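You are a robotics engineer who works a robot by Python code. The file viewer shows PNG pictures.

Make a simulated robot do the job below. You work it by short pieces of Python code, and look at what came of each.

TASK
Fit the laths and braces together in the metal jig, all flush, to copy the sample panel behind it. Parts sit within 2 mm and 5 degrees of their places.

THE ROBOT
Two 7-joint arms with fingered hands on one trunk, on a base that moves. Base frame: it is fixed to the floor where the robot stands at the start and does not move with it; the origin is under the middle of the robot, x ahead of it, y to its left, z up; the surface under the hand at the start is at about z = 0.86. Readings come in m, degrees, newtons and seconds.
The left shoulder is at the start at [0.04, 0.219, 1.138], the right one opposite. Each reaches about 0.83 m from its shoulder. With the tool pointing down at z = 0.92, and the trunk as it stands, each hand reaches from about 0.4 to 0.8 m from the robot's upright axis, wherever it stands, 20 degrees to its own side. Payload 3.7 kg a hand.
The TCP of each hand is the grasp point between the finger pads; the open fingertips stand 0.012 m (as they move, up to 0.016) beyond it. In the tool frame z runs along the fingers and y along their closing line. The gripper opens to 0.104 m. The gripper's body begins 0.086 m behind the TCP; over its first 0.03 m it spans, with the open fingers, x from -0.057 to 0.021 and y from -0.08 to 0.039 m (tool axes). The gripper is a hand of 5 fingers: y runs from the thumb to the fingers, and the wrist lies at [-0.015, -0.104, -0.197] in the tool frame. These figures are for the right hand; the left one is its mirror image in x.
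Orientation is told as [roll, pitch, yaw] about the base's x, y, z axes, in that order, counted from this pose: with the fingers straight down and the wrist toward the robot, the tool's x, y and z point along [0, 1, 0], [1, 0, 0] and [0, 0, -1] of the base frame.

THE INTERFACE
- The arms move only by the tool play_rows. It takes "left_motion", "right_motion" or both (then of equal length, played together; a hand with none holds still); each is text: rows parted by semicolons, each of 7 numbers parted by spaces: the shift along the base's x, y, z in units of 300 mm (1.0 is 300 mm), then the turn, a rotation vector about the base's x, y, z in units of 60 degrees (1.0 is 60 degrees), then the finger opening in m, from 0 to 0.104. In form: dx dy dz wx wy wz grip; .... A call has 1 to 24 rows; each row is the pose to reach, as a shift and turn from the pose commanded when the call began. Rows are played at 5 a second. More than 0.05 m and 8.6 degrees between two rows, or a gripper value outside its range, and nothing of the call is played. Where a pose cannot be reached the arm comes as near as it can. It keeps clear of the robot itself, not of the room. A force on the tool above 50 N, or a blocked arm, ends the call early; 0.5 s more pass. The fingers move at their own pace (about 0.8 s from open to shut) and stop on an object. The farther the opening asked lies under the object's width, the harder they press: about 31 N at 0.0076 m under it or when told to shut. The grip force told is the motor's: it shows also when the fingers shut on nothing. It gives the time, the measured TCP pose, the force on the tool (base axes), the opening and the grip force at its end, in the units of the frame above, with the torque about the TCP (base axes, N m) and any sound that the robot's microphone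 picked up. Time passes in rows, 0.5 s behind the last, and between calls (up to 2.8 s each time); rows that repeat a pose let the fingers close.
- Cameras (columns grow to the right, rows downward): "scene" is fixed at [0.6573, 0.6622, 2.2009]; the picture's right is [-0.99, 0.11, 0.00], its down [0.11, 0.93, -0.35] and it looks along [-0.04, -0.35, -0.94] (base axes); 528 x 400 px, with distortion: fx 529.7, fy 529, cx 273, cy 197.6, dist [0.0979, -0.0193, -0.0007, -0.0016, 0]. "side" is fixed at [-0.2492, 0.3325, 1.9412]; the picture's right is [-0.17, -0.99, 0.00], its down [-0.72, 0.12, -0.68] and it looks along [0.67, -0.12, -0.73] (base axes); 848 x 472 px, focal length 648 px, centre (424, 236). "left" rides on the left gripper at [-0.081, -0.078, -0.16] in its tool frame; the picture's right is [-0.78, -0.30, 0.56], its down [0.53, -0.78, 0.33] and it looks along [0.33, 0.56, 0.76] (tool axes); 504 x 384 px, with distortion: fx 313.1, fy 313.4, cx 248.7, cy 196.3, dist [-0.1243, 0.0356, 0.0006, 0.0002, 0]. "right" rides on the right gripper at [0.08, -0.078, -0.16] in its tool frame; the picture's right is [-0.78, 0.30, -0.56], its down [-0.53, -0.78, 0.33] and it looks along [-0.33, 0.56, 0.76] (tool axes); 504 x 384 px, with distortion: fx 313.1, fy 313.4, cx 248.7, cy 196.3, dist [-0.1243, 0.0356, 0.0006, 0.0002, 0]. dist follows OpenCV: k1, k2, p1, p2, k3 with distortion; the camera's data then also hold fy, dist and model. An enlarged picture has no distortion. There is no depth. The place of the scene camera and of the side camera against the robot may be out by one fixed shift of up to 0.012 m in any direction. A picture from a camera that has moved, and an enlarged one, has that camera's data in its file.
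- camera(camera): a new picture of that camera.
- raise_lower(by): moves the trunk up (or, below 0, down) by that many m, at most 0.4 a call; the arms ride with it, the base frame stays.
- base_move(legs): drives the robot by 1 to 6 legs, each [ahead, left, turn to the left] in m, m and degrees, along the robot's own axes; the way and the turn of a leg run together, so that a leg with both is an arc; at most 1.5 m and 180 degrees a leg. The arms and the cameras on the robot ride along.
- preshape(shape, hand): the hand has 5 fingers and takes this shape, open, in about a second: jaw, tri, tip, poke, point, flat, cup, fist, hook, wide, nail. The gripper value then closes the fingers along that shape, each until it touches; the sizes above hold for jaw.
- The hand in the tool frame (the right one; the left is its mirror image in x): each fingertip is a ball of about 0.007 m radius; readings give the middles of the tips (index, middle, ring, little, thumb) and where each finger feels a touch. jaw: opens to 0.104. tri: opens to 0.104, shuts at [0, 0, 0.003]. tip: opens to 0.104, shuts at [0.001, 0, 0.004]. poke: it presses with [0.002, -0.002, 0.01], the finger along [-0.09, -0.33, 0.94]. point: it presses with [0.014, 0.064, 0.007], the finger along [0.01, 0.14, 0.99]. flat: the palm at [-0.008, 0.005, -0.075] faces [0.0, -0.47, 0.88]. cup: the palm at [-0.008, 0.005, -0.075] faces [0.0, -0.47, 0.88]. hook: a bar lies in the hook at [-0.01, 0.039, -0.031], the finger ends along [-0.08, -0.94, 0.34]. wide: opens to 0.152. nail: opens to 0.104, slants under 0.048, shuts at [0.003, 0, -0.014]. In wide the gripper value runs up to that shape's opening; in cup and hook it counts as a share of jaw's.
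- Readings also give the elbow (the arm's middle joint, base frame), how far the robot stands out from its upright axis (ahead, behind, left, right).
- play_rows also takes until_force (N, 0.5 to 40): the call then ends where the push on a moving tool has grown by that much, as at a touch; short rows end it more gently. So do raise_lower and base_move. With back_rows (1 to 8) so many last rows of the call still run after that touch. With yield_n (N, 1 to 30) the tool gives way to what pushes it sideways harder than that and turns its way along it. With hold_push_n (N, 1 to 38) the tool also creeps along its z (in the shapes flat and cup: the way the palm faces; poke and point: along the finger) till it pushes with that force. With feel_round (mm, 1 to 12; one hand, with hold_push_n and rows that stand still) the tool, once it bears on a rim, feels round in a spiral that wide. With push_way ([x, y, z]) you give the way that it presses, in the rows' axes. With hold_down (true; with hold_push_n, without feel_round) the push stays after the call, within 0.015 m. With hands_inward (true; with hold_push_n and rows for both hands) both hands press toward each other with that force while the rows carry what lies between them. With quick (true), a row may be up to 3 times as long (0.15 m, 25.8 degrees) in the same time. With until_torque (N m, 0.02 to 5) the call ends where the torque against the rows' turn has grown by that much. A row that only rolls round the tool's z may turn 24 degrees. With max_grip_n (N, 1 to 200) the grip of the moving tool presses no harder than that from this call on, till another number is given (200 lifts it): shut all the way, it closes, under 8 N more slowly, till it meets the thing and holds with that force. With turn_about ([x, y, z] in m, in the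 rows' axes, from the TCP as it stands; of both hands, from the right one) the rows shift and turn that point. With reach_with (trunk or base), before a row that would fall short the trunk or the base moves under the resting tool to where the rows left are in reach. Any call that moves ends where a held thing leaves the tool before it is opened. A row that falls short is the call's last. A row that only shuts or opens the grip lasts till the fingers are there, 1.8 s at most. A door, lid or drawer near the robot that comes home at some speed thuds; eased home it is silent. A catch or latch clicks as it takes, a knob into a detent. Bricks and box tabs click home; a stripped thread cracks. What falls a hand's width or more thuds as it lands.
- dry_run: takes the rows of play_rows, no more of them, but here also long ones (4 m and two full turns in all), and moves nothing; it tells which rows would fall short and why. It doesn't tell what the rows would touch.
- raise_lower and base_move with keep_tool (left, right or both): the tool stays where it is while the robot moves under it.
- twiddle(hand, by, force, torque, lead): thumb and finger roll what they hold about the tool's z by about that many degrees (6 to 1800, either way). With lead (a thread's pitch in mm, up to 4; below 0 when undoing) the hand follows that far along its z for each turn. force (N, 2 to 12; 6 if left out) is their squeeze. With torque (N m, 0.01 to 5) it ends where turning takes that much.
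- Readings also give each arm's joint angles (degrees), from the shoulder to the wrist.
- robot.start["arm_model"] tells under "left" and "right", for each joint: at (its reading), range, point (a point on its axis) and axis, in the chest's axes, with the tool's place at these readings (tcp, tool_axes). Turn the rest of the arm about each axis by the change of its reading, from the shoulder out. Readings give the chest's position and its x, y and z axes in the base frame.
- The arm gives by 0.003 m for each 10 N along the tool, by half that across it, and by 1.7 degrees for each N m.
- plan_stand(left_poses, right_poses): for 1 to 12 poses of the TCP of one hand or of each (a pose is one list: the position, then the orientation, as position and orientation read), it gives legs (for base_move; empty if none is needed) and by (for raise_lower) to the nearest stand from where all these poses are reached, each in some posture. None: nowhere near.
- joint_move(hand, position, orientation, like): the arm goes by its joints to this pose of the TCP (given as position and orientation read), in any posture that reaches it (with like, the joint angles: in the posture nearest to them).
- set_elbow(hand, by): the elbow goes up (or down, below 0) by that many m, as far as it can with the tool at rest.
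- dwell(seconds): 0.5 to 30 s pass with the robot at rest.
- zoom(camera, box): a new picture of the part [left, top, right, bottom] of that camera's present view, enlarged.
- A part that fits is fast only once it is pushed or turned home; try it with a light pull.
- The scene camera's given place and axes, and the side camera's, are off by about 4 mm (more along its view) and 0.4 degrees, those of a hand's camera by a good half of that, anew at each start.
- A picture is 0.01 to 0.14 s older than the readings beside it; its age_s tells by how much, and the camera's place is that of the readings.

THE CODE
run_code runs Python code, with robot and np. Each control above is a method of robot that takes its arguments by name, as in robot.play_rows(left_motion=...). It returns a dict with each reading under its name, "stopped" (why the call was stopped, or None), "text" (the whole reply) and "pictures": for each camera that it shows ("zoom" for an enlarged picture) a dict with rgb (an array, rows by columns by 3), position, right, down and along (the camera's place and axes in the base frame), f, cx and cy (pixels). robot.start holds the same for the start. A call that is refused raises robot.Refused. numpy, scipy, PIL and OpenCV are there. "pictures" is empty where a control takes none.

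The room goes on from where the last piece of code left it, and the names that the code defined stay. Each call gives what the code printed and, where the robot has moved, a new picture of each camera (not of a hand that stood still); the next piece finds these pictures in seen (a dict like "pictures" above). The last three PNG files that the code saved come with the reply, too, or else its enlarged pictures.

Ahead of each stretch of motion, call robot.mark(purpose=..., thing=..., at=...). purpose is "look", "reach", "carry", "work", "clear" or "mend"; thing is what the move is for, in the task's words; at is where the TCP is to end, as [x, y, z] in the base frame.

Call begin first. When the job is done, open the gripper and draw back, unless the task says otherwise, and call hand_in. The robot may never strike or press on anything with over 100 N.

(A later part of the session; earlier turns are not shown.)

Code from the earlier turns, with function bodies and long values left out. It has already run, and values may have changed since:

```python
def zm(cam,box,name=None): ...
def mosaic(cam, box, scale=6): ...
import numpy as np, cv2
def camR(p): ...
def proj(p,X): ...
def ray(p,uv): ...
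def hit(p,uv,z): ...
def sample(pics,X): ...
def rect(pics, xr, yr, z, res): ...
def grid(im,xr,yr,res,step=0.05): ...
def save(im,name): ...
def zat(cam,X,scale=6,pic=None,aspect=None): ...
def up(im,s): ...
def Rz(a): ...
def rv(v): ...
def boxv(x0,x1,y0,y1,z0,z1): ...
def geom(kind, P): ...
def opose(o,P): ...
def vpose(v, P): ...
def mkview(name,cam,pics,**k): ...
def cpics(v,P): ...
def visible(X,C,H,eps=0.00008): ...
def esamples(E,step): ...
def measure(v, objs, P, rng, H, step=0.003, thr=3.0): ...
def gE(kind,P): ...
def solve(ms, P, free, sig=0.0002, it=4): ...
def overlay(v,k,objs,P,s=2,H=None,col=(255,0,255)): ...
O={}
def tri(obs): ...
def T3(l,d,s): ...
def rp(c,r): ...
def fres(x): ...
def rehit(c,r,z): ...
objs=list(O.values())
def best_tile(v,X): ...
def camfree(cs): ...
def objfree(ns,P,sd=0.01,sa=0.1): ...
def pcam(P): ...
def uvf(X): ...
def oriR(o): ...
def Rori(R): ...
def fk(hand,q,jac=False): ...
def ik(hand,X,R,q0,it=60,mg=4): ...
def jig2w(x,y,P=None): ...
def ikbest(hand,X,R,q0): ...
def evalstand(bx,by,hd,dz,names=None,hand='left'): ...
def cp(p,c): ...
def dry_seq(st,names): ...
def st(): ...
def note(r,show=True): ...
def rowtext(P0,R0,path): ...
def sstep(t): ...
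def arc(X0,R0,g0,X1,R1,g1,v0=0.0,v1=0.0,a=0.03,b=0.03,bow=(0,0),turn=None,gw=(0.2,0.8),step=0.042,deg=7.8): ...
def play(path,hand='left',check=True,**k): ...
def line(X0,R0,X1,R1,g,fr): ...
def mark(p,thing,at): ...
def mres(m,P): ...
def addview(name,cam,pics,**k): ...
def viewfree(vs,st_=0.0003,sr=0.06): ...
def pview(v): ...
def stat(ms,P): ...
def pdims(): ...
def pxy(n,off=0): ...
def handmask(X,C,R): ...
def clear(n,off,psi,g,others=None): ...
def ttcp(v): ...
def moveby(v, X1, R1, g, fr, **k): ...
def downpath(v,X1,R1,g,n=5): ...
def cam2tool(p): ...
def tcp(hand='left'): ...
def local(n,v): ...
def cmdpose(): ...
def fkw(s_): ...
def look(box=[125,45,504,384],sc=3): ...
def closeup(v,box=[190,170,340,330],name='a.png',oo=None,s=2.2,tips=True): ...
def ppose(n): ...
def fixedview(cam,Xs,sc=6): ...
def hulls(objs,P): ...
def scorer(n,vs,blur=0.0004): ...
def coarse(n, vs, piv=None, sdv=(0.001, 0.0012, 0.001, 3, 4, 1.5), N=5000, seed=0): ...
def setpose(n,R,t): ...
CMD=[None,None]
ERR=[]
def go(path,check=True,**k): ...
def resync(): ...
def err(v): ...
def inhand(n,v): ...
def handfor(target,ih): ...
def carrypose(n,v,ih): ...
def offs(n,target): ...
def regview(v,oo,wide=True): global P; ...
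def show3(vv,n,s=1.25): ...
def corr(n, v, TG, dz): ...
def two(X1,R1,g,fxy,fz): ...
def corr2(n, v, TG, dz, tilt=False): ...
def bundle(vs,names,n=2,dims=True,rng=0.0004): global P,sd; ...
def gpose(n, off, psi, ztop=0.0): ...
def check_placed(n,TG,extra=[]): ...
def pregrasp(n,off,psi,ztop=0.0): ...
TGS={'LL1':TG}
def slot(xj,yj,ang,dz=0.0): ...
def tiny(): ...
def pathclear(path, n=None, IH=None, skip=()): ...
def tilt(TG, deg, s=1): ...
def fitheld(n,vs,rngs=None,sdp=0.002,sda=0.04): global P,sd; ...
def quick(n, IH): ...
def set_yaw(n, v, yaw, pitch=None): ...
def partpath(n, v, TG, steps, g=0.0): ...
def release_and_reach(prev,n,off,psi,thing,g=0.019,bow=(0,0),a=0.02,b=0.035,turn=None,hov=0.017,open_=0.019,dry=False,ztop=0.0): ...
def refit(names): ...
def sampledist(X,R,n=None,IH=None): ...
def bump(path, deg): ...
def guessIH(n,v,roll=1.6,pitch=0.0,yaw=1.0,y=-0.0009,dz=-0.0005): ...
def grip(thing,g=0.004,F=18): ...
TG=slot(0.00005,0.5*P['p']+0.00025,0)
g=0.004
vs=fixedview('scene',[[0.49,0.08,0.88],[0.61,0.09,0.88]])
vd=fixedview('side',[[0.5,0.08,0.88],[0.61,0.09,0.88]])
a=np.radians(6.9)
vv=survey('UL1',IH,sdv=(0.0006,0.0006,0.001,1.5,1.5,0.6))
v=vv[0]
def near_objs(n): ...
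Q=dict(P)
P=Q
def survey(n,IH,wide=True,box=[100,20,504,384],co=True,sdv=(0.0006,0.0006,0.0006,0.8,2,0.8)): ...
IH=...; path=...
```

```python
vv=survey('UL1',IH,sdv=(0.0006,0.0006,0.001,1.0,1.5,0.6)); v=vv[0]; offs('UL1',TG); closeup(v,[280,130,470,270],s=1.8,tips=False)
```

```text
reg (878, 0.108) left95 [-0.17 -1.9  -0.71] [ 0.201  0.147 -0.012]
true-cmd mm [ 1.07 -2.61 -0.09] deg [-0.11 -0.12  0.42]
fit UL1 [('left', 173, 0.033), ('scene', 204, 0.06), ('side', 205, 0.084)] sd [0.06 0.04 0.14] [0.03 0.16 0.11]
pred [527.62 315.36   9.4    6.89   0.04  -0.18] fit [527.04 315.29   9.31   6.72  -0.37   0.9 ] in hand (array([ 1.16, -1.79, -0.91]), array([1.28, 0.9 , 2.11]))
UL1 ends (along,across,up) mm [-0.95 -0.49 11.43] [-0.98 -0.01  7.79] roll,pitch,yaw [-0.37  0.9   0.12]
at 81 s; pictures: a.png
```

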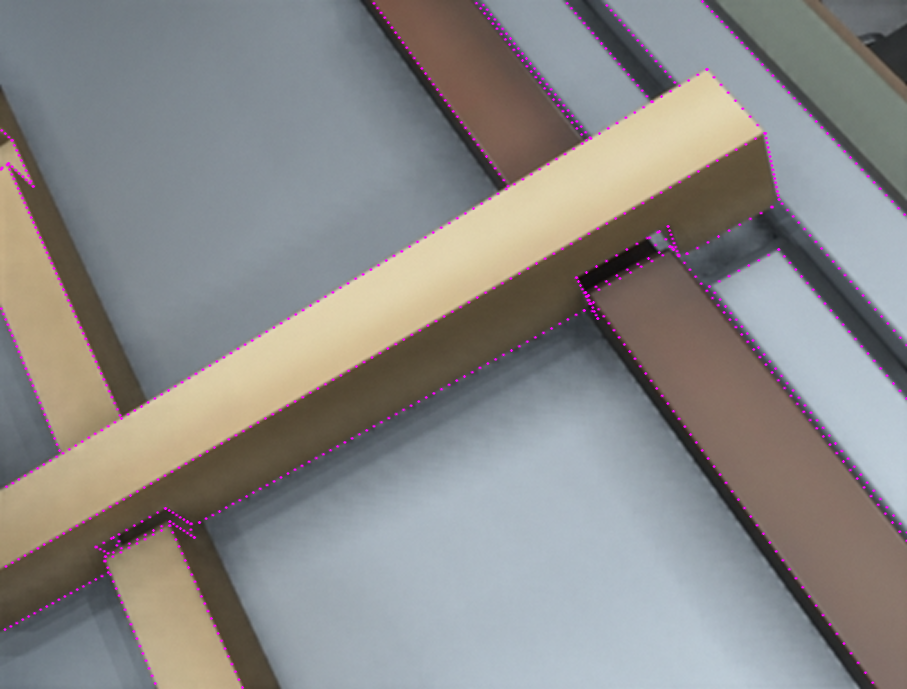

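```python
def regview(v,oo,wide=True):
    global P
    H=hulls(list(O.values()),P); nm=v['name']; names={o['name'] for o in oo}
    clean=[o for o in objs if o['kind']!='jig' and (o['name'] in names or not o.get('injig'))]
    best=None; starts=[np.zeros(3)]
    if ERR: starts.append(CMD[0]+ERR[-1][2]/1000-v['tcp'])
    starts.append(CMD[0]+[0.001,0,0.0005]-v['tcp'])
    for s0 in starts:
        for i in range(3): P[nm+'.t%d'%i]=s0[i]; P[nm+'.r%d'%i]=0.
        for rng,sig,who in [(0.003,0.0012,clean),(0.0015,0.0006,clean),(0.0008,0.0003,clean),(0.0006,0.0002,oo),(0.0004,0.00015,oo)]:
            ms=measure(v,who,P,rng,H,nocham=rng>0.0005,step=0.004 if rng>0.0005 else 0.003); P,sd_=solve(ms,P,viewfree([v],0.0012,0.1),sig,it=3)
        r_=np.abs(np.concatenate([mres(m,P) for m in ms])); sc=(r_<0.00012).sum()
        if best is None or sc>best[0]: best=(sc,dict(P),ms)
        if np.median(r_)<0.00007: break
    P=best[1]; v['ms']=best[2]; print('reg',stat(v['ms'],P),end=' '); pview(v)
regview(v,near_objs('UL1')); err(v); fitheld('UL1',list(vv)); offs('UL1',TG); print(local('UL1',v)); tiny()
```

```text
reg (865, 0.07) left95 [-0.19 -1.88 -0.62] [-0.036  0.052 -0.027]
true-cmd mm [ 1.05 -2.59  0.  ] deg [-0.34 -0.21  0.4 ]
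fit UL1 [('left', 173, 0.031), ('scene', 203, 0.058), ('side', 204, 0.077)] sd [0.06 0.04 0.14] [0.03 0.16 0.1 ]
UL1 ends (along,across,up) mm [-0.95 -0.51 11.34] [-0.97  0.02  8.07] roll,pitch,yaw [-0.44  0.81  0.13]
(array([ 1.15, -1.79, -0.91]), array([1.25, 0.88, 2.29]))
at 81 s; pictures: t.png
```

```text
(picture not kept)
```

```python
path,IH=partpath('UL1',v,TG,[(0.1,0,9.9,0.5),(0.1,0,8.6,0.3),(0,0,6.5,0.1),(0,0,3.5,0),(0,0,0.5,0),(0,0,-1.2,0)],g)
mark('work','press the light lath down into the notches',path[-1][0])
r=go(path,check=False,until_force=7)
```

```text
t 83.0 stop None pos [0.5256, 0.3175, 0.902] [0.6, -2.1, -82.1] F [-1.2, -1.4, 1.2] w 0.0088 grip 20.5 q [70.8, 97.7, -81.3, 75.8, 134.4, -82.8, -97.3] chest [0.1003, -0.1559, 1.1312]
   | left_touch: [[-0.0097, 0.0044, 0.0027], [0.0111, 0.0046, 0.0024], -, -, [0.0008, -0.0056, 0.002]]
at 83 s; pictures: scene, left, side
```

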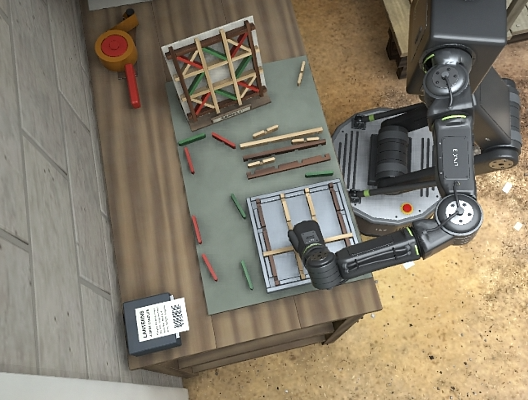

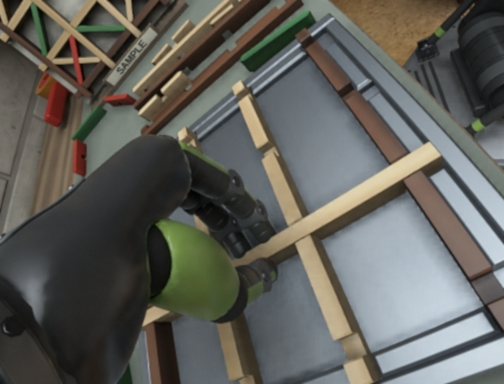

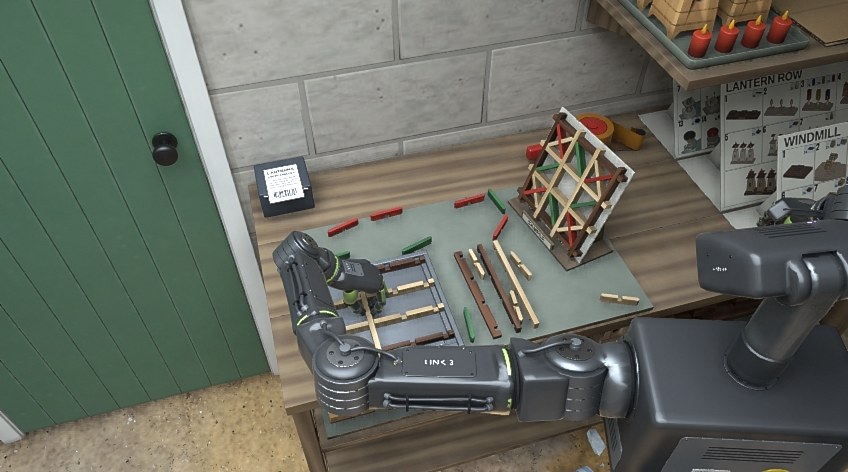

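```python
if r['stopped']: resync()
vv=survey('UL1',IH,sdv=(0.0006,0.0006,0.001,0.6,1.5,0.8)); v=vv[0]; offs('UL1',TG); closeup(v,[280,130,470,270],s=1.8,tips=False)
```

```text
reg (755, 0.101) left98 [-0.01 -1.12 -0.17] [ 0.013 -0.01   0.029]
true-cmd mm [-0.   -2.12  1.52] deg [-0.11 -0.    0.42]
fit UL1 [('left', 121, 0.033), ('scene', 124, 0.062), ('side', 125, 0.063)] sd [0.07 0.06 0.19] [0.04 0.18 0.15]
pred [526.85 316.18   0.02   6.63   0.26   0.19] fit [527.84 315.85   0.16   6.58  -0.74   0.2 ] in hand (array([ 2.1 , -1.62, -1.02]), array([1.3 , 0.89, 1.28]))
UL1 ends (along,across,up) mm [-0.1   0.25  0.86] [-0.1   0.18  0.05] roll,pitch,yaw [-0.74  0.2  -0.02]
at 83 s; pictures: a.png
```

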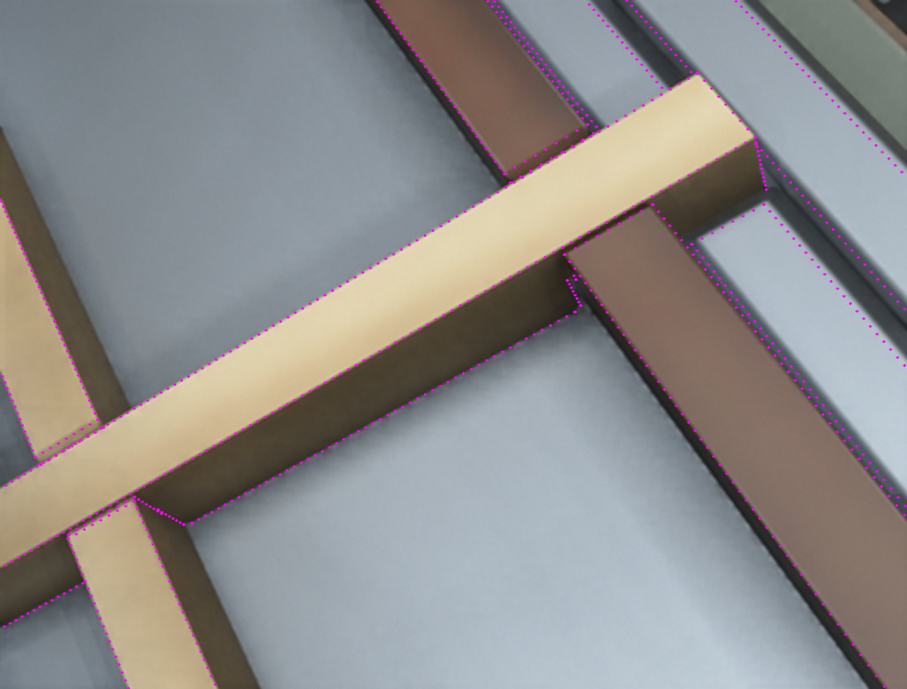

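```python
def flatpose(yc,zc,tau,fr=None):
    a,o=fr or FR; R=Rz(a)@rv([np.radians(tau),0,0])@oriR([0,0,-89])
    return o+Rz(a)@[0,yc/1000,zc/1000]-R@[0,-0.0012,0.0035],R
FR=(P['UD1.a'],np.array([P['UD1.x'],P['UD1.y'],P['z0']]))
X1,R1=flatpose(8.7,10.2+19,-5); BIASM=np.array([0.002,-0.0015,0.001]); X1=X1-BIASM
X0,R0=CMD; Xs=X0+[0,0,0.0015]
path=arc(Xs,R0,0.019,X1,R1,0.023,v0=0.016,a=0.02,b=0.035,v1=0.003); path.append(path[-1]); pathclear(path,skip=('UD1',))
t=robot.dry_run(left_motion=rowtext(X0,R0,path))['text']; print(t[:30])
if t.startswith('every'):
    mark('clear','light cross lath, seated in the jig',X0+[0,0,0.017]); go([(X0+[0,0,0.0003],R0,0.019),(Xs,R0,0.019)],check=False)
    mark('mend','dark notch-down lath that tipped onto its side',X1-[0,0,0.019]); r=go(path,check=False)
```

```text
clear jig:0 UL1:4 UL1:11 jig:27 jig:29 jig:27 jig:24 :99 :99 :99 :99
every row is in reach
left fin
t 84.5 stop None pos [0.5264, 0.3168, 0.9025] [0.6, -1.9, -82.0] F [-0.5, 0.1, 0.7] w 0.0193 grip 0.1 q [70.8, 97.7, -81.1, 75.9, 134.2, -82.8, -97.0] chest [0.1007, -0.1554, 1.1312]
t 87.0 stop None pos [0.5454, 0.088, 0.9076] [0.1, -5.0, -80.5] F [-0.3, -0.4, 0.0] w 0.0227 grip 0.1 q [67.9, 88.9, -74.6, 109.0, 122.7, -57.8, -59.6] chest [0.1002, -0.1557, 1.1317]
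at 87 s; pictures: scene, left, side
```

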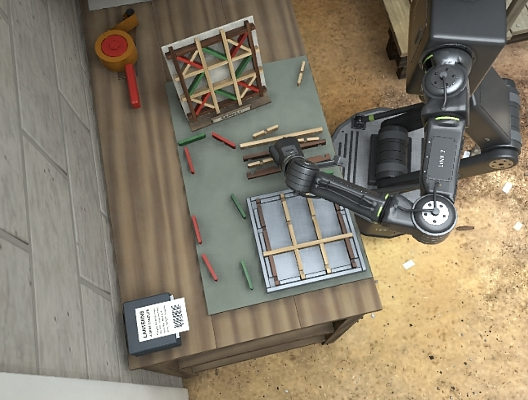

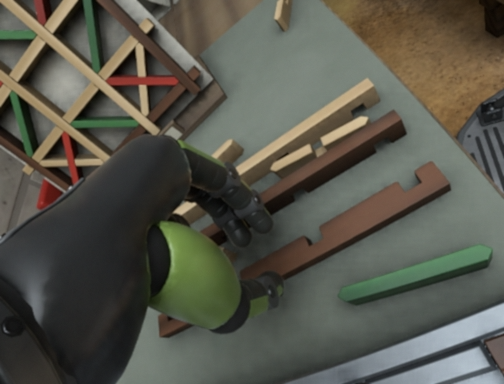

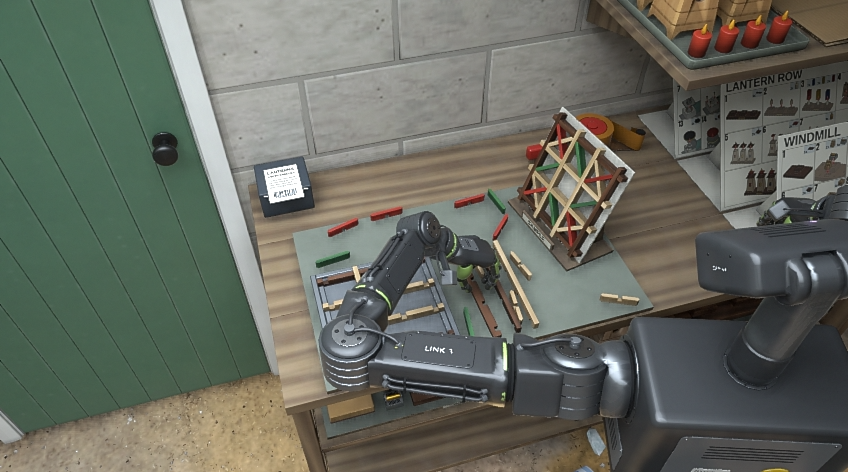

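```python
def refit_jig(names,extra=[]):
    a=P['jig.a']; pts=[[*jig2w(i*0.07,j*0.06),0.895] for i in(-1,1) for j in(-1,0,1)]
    vs=fixedview('scene',[[*jig2w(i*0.055,j*0.075),0.895] for i in(-1,1) for j in(-1,1)]); vd=fixedview('side',[[*jig2w(i*0.06,0),0.895] for i in(-1,1)])
    for n in names:
        fitheld(n,[vs,vd]+extra,sdp=0.0006,sda=0.01); offs(n,TGS[n])
    return vs,vd
v=look([100,20,504,384]); regview(v,[o for o in objs if not o.get('injig')]); err(v)
fitheld('UD1',[v],sdp=0.0005,sda=0.01); print(ppose('UD1'))
refit_jig(['LD1','LL2','LL1','LD2','UL1'],[v])
def tipsin(v,fr=None):
    a,o=fr or FR; X,R=ttcp(v); F=np.array(st()['left_fingertips'])[[0,1,4]]+[0,-0.0012,0]
    print('index, middle, thumb in the lath frame',np.round((X+F@R.T-o)@Rz(a)*1000,1).tolist())
FR=(P['UD1.a'],np.array([P['UD1.x'],P['UD1.y'],P['z0']])); tipsin(v); closeup(v,s=1.7)
```

```text
reg (632, 0.088) left101 [ 0.41 -2.31  0.13] [ 0.008 -0.022  0.007]
true-cmd mm [-0.08 -1.49  1.82] deg [ 0.03 -0.22  0.39]
fit UD1 [('left', 228, 0.062)] sd [0.06 0.09 0.17] [0.07 0.43 0.17]
[550.18  77.94   5.14   8.08 -92.26   0.16]
fit LD1 [('scene', 353, 0.155), ('side', 182, 0.148), ('left', 21, 0.086)] sd [0.09 0.05 0.09] [0.03 0.32 0.06]
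LD1 ends (along,across,up) mm [0.31 0.04 0.29] [ 0.31 -0.12 -0.16] roll,pitch,yaw [-0.04  0.11 -0.04]
fit LL2 [('scene', 355, 0.059), ('side', 288, 0.038), ('left', 15, 0.079)] sd [0.08 0.04 0.08] [0.02 0.28 0.06]
LL2 ends (along,across,up) mm [ 0.26 -0.29  0.03] [ 0.26 -0.24 -0.2 ] roll,pitch,yaw [0.01 0.06 0.01]
fit LL1 [('scene', 394, 0.045), ('side', 293, 0.046)] sd [0.08 0.03 0.05] [0.02 0.28 0.04]
LL1 ends (along,across,up) mm [ 0.4  -0.47 -0.31] [ 0.4  -0.25 -0.44] roll,pitch,yaw [0.09 0.03 0.05]
fit LD2 [('scene', 422, 0.062), ('side', 320, 0.068)] sd [0.09 0.03 0.07] [0.02 0.31 0.05]
LD2 ends (along,across,up) mm [ 0.4  -0.1   0.06] [ 0.4  -0.36 -0.16] roll,pitch,yaw [ 0.05  0.05 -0.06]
fit UL1 [('scene', 158, 0.038), ('side', 71, 0.124)] sd [0.1  0.09 0.31] [0.05 0.22 0.19]
UL1 ends (along,across,up) mm [0.61 0.52 0.25] [0.61 0.42 0.07] roll,pitch,yaw [-0.06  0.04 -0.03]
index, middle, thumb in the lath frame [[-10.2, -9.2, 30.4], [7.5, -8.9, 31.1], [-2.6, 28.0, 29.5]]
at 87 s; pictures: a.png
```

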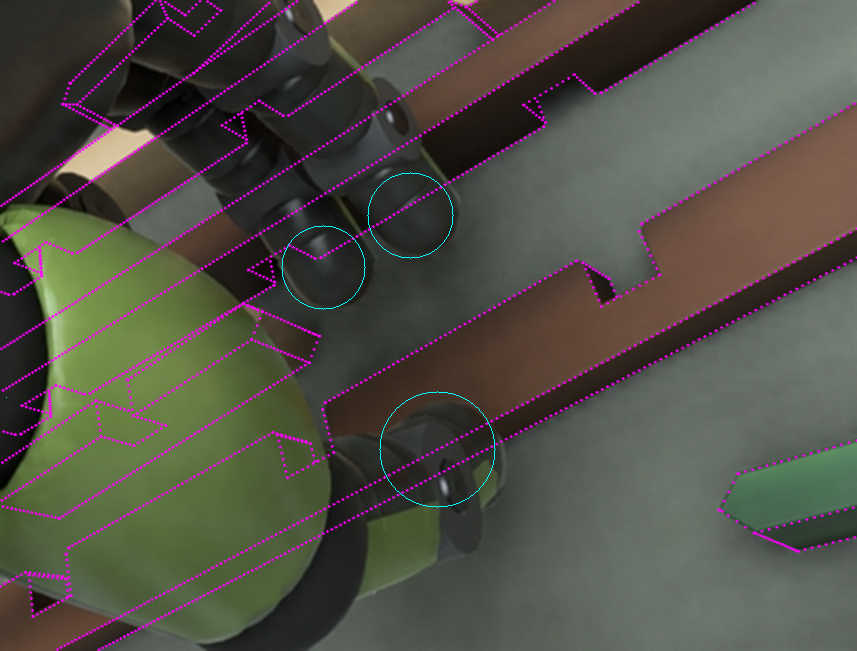

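```python
A=Rz(FR[0]); X0,R0=CMD; g=0.023
def rel(steps,g,X0=None,R0=None):
    X0=CMD[0] if X0 is None else X0; R0=CMD[1] if R0 is None else R0
    return [(X0+A@np.array(s[:3])/1000,A@rv([np.radians(s[3] if len(s)>3 else 0),0,0])@A.T@R0,g) for s in steps]
path=rel([(1.5,0,-4),(2.3,0,-11),(2.3,0,-17),(2.3,0.5,-19.3),(2.3,4,-19.6),(2.3,9,-19.6),(2.3,13.5,-19.6),(2.3,15.5,-19.6)],g)
mark('mend','tipped dark lath: draw it clear of the light brace',path[-1][0]); r=go(path,check=False,until_force=5)
```

```text
t 89.1 stop None pos [0.5471, 0.1022, 0.8848] [0.2, -5.1, -80.5] F [0.3, 0.0, 0.4] w 0.0233 grip 0.1 q [65.2, 89.3, -75.9, 106.5, 124.5, -56.2, -65.1] chest [0.1002, -0.1558, 1.1317]
   | left_touch: [-, -, -, -, [-0.0028, -0.0215, 0.0122]]
at 89 s; pictures: scene, left, side
```

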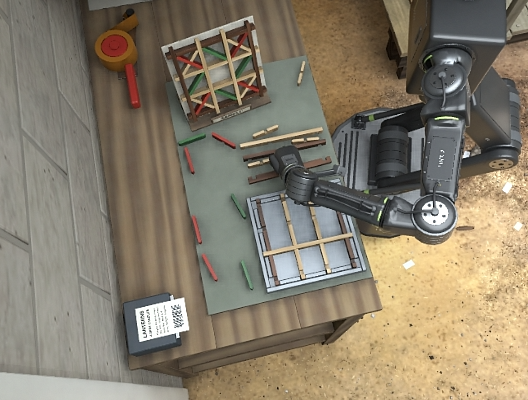

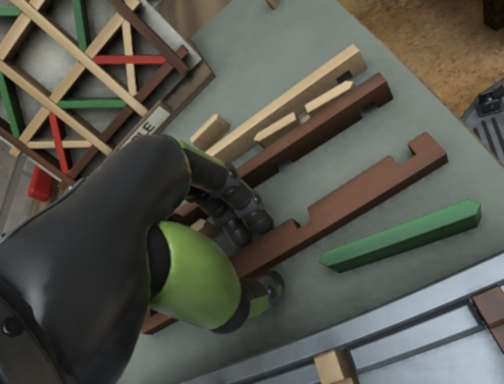

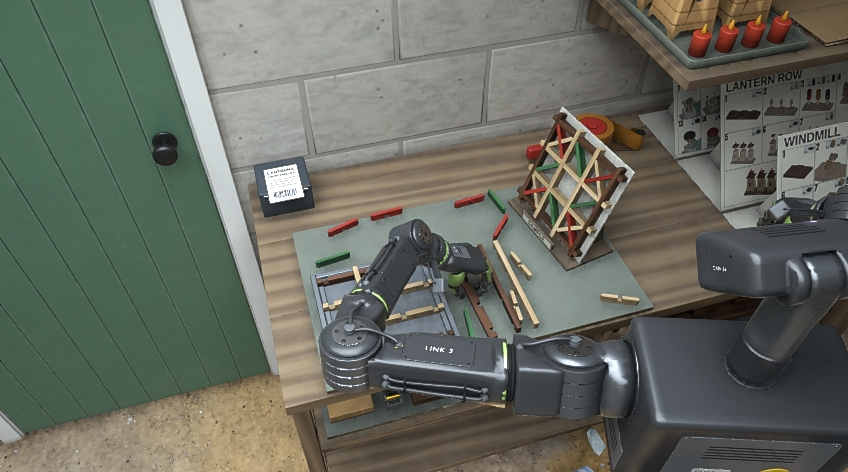

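```python
if r['stopped']: resync()
v=look([100,20,504,384]); regview(v,[o for o in objs if not o.get('injig') and o['name']!='UD1']); err(v)
R_,t_=opose(O['UD1'],P); setpose('UD1',R_,t_+A@[0,0.0135,0])
vs=fixedview('scene',[[0.49,0.09,0.88],[0.61,0.10,0.88]]); vd=fixedview('side',[[0.5,0.09,0.88],[0.61,0.10,0.88]])
coarse('UD1',[v,vs,vd],piv=[0,0,0.0087],sdv=(0.001,0.0001,0.0015,0.05,0.3,2.5),N=3000); fitheld('UD1',[v,vs,vd]); print(ppose('UD1'))
FR=(P['UD1.a'],np.array([P['UD1.x'],P['UD1.y'],P['z0']])); tipsin(v); closeup(v,[190,100,490,330],s=2)
```

```text
reg (522, 0.055) left104 [ 0.78 -1.66  0.2 ] [0.005 0.032 0.091]
true-cmd mm [ 1.72 -2.68  0.45] deg [-0.06 -0.25  0.39]
fit UD1 [('left', 190, 0.065), ('scene', 267, 0.184), ('side', 287, 0.156)] sd [0.04 0.05 0.12] [0.05 0.39 0.11]
[548.85  89.52   4.9    9.54 -91.93  -0.09]
index, middle, thumb in the lath frame [[-6.8, -6.6, 9.4], [10.9, -6.8, 10.2], [1.8, 30.3, 8.4]]
at 89 s; pictures: a.png
```

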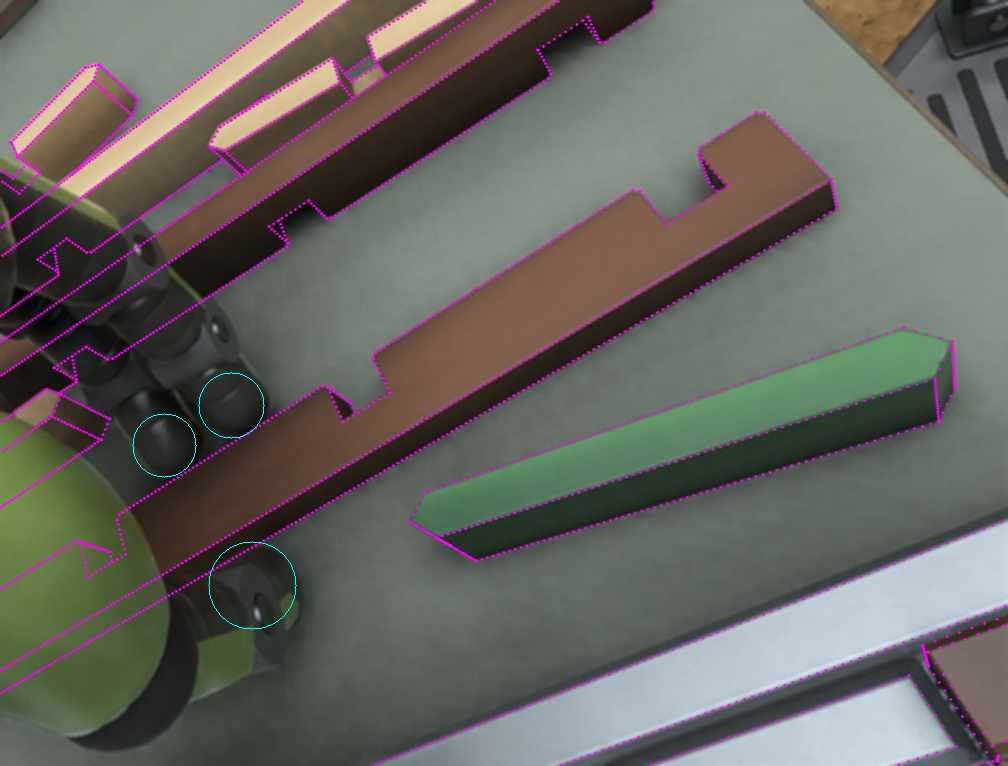

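```python
A=Rz(FR[0]); th0=np.array([1.8,30.3,8.4])
pts=[(0.8,27.8,8.9),(0,25.2,9.1),(0,23.8,10.6),(0,22.1,12.8),(0,20.1,15.0),(0,18.0,16.9),(0,16.2,18.2)]
path=rel([tuple(np.array(q)-th0) for q in pts],g)
mark('mend','tipped dark lath: roll it upright with the thumb',path[-1][0]); r=go(path,check=False)
```

```text
t 91.0 stop None pos [0.5481, 0.0884, 0.8958] [0.1, -5.0, -80.5] F [0.0, -0.7, -0.9] w 0.0233 grip 0.1 q [66.1, 88.3, -74.6, 108.1, 122.6, -56.5, -61.0] chest [0.1003, -0.1558, 1.1317]
at 91 s; pictures: scene, left, side
```

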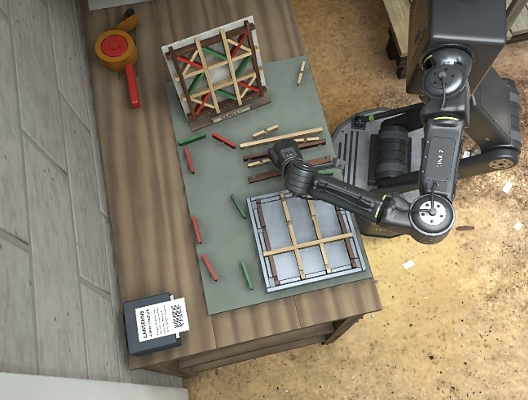

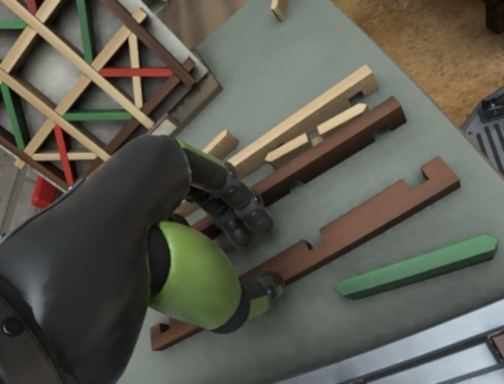

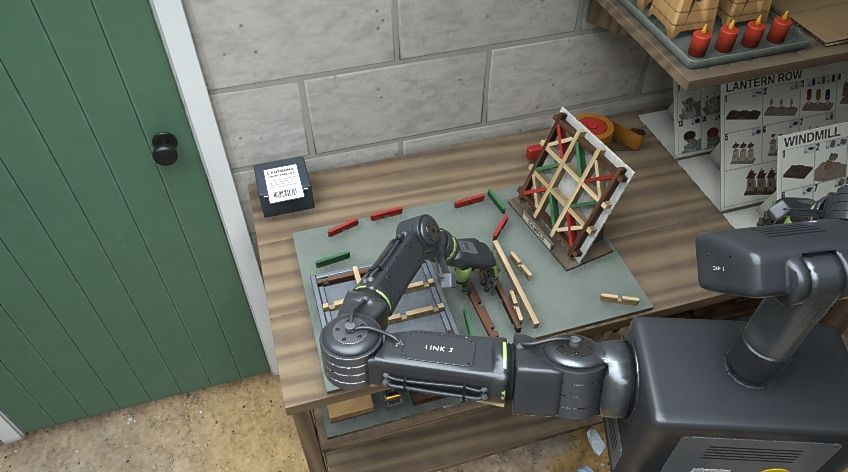

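```python
v=look([100,20,504,384]); regview(v,[o for o in objs if not o.get('injig') and o['name']!='UD1']); err(v); tipsin(v)
vs=fixedview('scene',[[0.49,0.09,0.88],[0.61,0.10,0.88]]); vd=fixedview('side',[[0.5,0.09,0.88],[0.61,0.10,0.88]])
save(up(vd['pics'][0]['rgb'],1.2),'b.png'); closeup(v,[190,100,490,330],s=2,oo=[O['G4']])
```

```text
reg (456, 0.07) left107 [ 1.18 -0.22 -0.85] [-0.023 -0.008  0.007]
true-cmd mm [ 1.9  -2.22  0.32] deg [-0.06 -0.2   0.45]
index, middle, thumb in the lath frame [[-8.3, -20.3, 19.1], [9.4, -20.4, 19.8], [0.2, 16.7, 18.1]]
at 91 s; pictures: b.png, a.png
```

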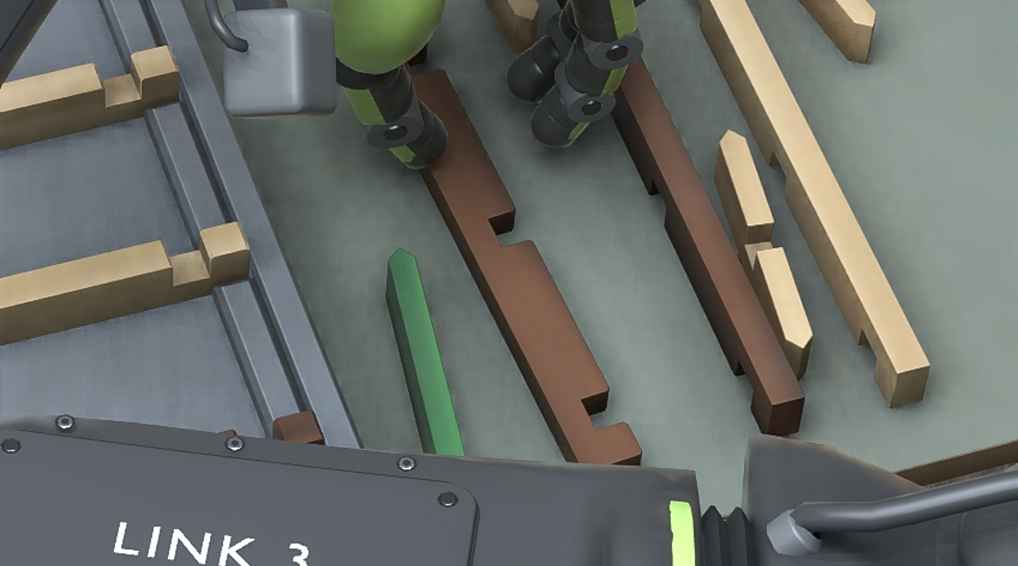

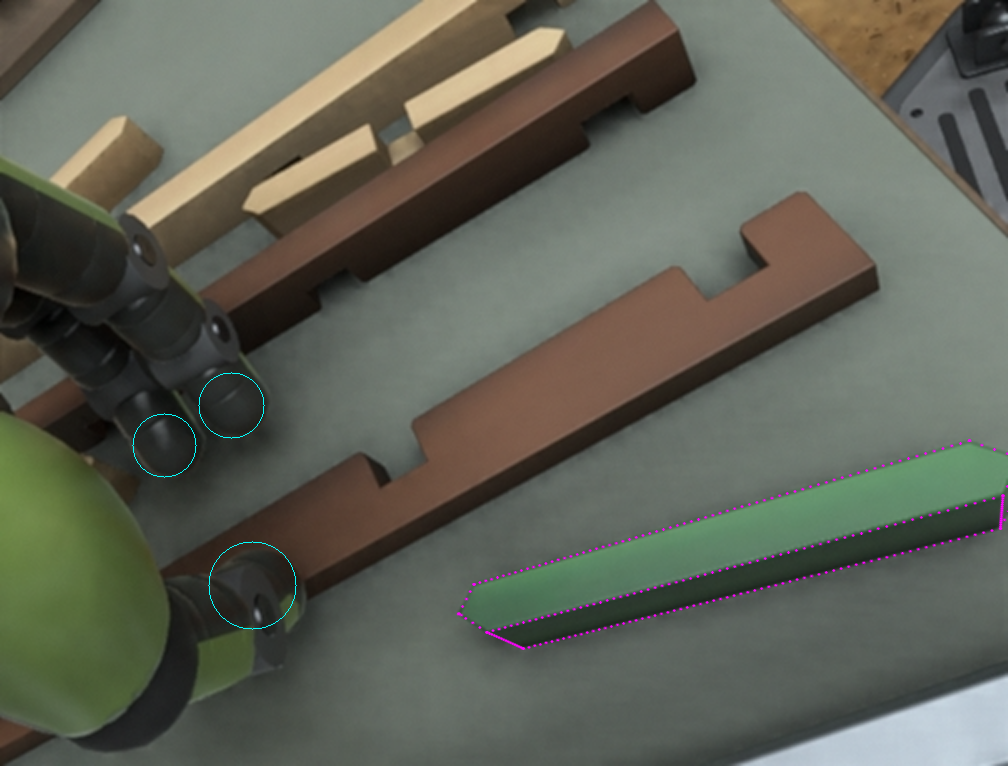

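```python
R_,t_=opose(O['UD1'],P); setpose('UD1',R_,t_+A@[0,-0.003,0])
coarse('UD1',[v,vs,vd],piv=[0,0,0.0087],sdv=(0.001,0.0001,0.0015,0.05,0.3,1.5),N=3000); fitheld('UD1',[v,vs,vd]); print(ppose('UD1'))
FR=(P['UD1.a'],np.array([P['UD1.x'],P['UD1.y'],P['z0']])); A=Rz(FR[0])
def tipsin(v,fr=None):
    a,o=fr or FR; X,R=ttcp(v); F=np.array(st()['left_fingertips'])[[0,1,4]]+[0,-0.0012,0]
    T=(X+F@R.T-o)@Rz(a)*1000; print('index, middle, thumb in the lath frame',np.round(T,1).tolist()); return T
T=tipsin(v); f0=T[:2].mean(0)
pts=[(0,f0[1]+1.5,f0[2]+2.0),(0,f0[1]+8,f0[2]+2.2),(0,-3.0,20.8),(0,-0.8,19.2),(0,-0.8,17.3),(0,-0.8,15.8),(0,-0.8,14.8)]
path=rel([tuple(np.array(q)-f0) for q in pts],g)
mark('mend','tipped dark lath: fingertips onto its notched edge',path[-1][0]); r=go(path,check=False,until_force=2)
```

```text
fit UD1 [('left', 254, 0.087), ('scene', 272, 0.181), ('side', 265, 0.139)] sd [0.04 0.04 0.09] [0.04 0.4  0.07]
[549.18  87.05   4.82   9.71 -91.99   0.08]
index, middle, thumb in the lath frame [[-8.3, -17.8, 19.1], [9.4, -18.0, 19.8], [0.3, 19.1, 18.1]]
t 92.8 stop None pos [0.5441, 0.1054, 0.891] [0.2, -5.1, -80.5] F [-0.3, 0.1, 1.6] w 0.0231 grip 0.1 q [65.1, 90.2, -75.0, 106.9, 124.9, -56.9, -65.0] chest [0.1, -0.1558, 1.1318]
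   | left_touch: [-, [0.0114, 0.0162, 0.0112], -, -, -]
at 93 s; pictures: scene, left, side
```

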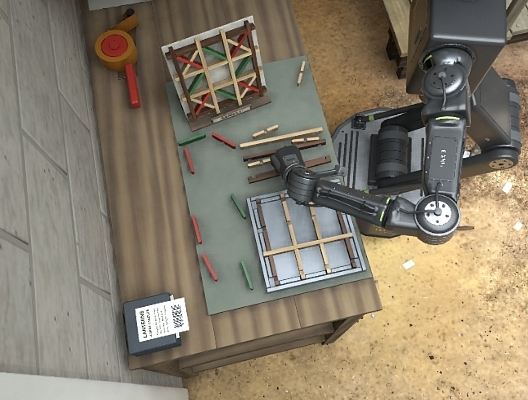

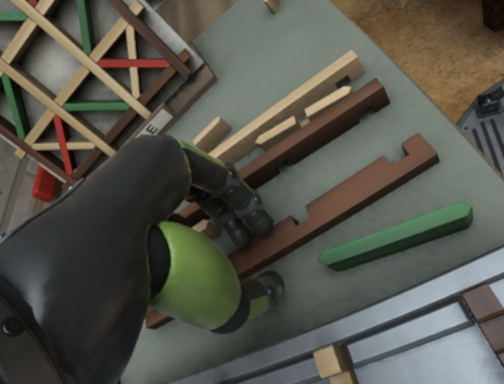

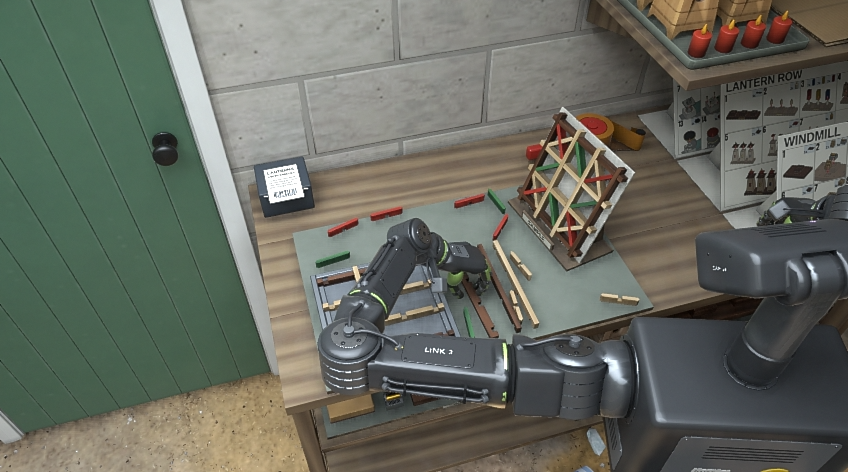

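```python
if r['stopped']: resync()
def lookflat():
    v=look([100,20,504,384]); regview(v,[o for o in objs if not o.get('injig') and o['name']!='UD1']); err(v)
    vs=fixedview('scene',[[0.49,0.09,0.88],[0.61,0.10,0.88]]); vd=fixedview('side',[[0.5,0.09,0.88],[0.61,0.10,0.88]]); return v,vs,vd
v,vs,vd=lookflat()
coarse('UD1',[v,vs,vd],piv=[0,0,0.0087],sdv=(0.0006,0.0002,0.001,0.05,1.5,1.0),N=2400); fitheld('UD1',[v,vs,vd]); print(ppose('UD1'))
FR=(P['UD1.a'],np.array([P['UD1.x'],P['UD1.y'],P['z0']])); A=Rz(FR[0]); T=tipsin(v); closeup(v,s=2)
```

```text
reg (536, 0.052) left110 [ 2.1  -0.27 -1.16] [-0.001  0.004  0.045]
true-cmd mm [ 2.03 -2.32  1.19] deg [-0.13 -0.31  0.44]
fit UD1 [('left', 187, 0.061), ('scene', 288, 0.203), ('side', 269, 0.164)] sd [0.04 0.05 0.11] [0.05 0.37 0.1 ]
[549.19  87.1    4.85   9.66 -91.96   0.  ]
index, middle, thumb in the lath frame [[-8.8, -0.9, 15.3], [8.9, -1.0, 17.1], [-0.1, 36.1, 14.3]]
at 93 s; pictures: a.png
```

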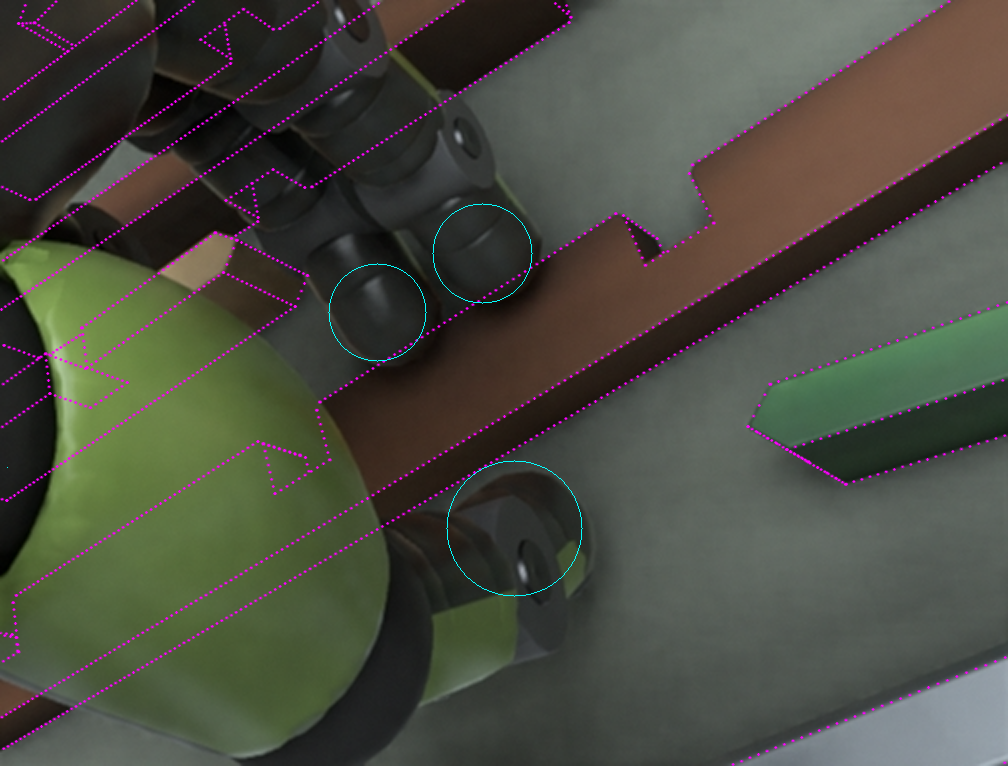

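```python
path=rel([(0,-1.2,-0.5),(0,-3.0,-0.8),(0,-5.0,-1.0),(0,-7.0,-1.3),(0,-8.5,-1.5)],g)
mark('mend','tipped dark lath: roll it up under the fingertips',path[-1][0]); r=go(path,check=False)
```

```text
t 94.0 stop None pos [0.5459, 0.0967, 0.8888] [0.1, -5.0, -80.5] F [0.5, -0.2, -0.9] w 0.0228 grip 0.1 q [64.9, 89.2, -74.9, 107.4, 123.9, -56.1, -63.7] chest [0.1001, -0.1558, 1.1317]
at 94 s; pictures: scene, left, side
```

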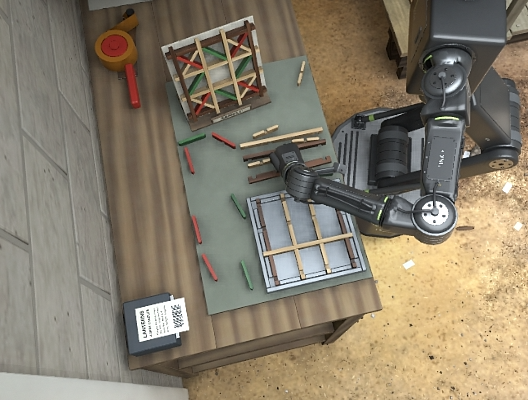

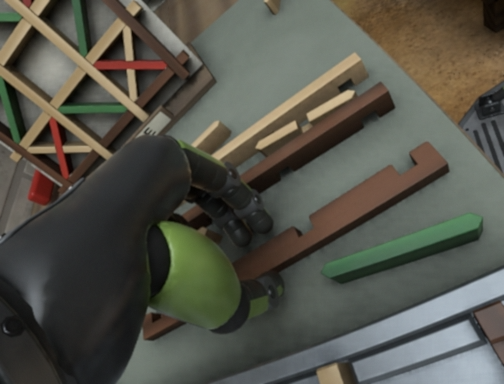

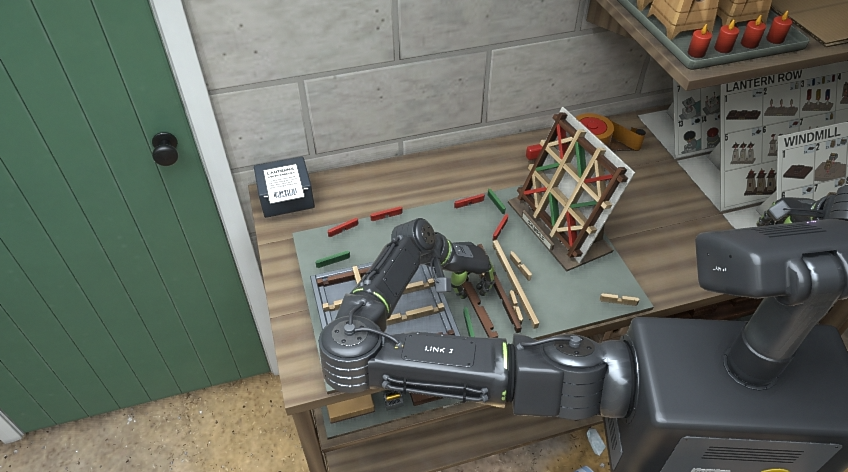

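```python
v,vs,vd=lookflat(); T=tipsin(v)
def flatset(theta,y0,a=None):
    R=Rz(FR[0] if a is None else a)@rv([np.radians(theta-90),0,0]); setpose('UD1',R,FR[1]+A@[0,y0,0]+R@[0,-P['w']/2,0])
def rollsearch(vv):
    best=[]
    for th in range(0,91,15):
        flatset(th,-0.002); f=scorer('UD1',vv,0.0008); Rs=[];ts=[];par=[]
        for t2 in(th-5,th,th+5):
            for y0 in np.arange(-0.014,0.006,0.0007):
                for da in np.arange(-3,3.1,0.5):
                    R=Rz(FR[0]+np.radians(da))@rv([np.radians(t2-90),0,0]); Rs.append(R); ts.append(FR[1]+A@[0,y0,0]+R@[0,-P['w']/2,0]); par.append((t2,y0,da))
        s=f(np.array(Rs),np.array(ts)); i=s.argmax(); best.append((s[i],par[i]))
    best.sort(reverse=True); print(best[:3]); t2,y0,da=best[0][1]; flatset(t2,y0,FR[0]+np.radians(da))
rollsearch([v,vs,vd]); fitheld('UD1',[v,vs,vd]); print(ppose('UD1')); closeup(v,[190,100,490,330],s=2)
```

```text
reg (496, 0.053) left113 [ 1.33 -1.61 -0.32] [-0.054  0.031  0.013]
true-cmd mm [ 1.58 -1.72  0.1 ] deg [ 0.01 -0.25  0.38]
index, middle, thumb in the lath frame [[-9.1, -8.7, 12.7], [9.0, -8.7, 13.2], [-0.5, 28.2, 11.8]]
[(np.float64(243.61105285731068), (-5, np.float64(0.0006999999999999836), np.float64(0.0))), (np.float64(191.49776250892347), (10, np.float64(0.0034999999999999806), np.float64(-0.5))), (np.float64(145.48576356720628), (35, np.float64(0.005599999999999978), np.float64(-0.5)))]
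fit UD1 [('left', 232, 0.078), ('scene', 287, 0.19), ('side', 290, 0.146)] sd [0.04 0.04 0.1 ] [0.05 0.4  0.09]
[548.75  88.33   5.06   9.46 -92.73  -0.14]
at 94 s; pictures: a.png
```

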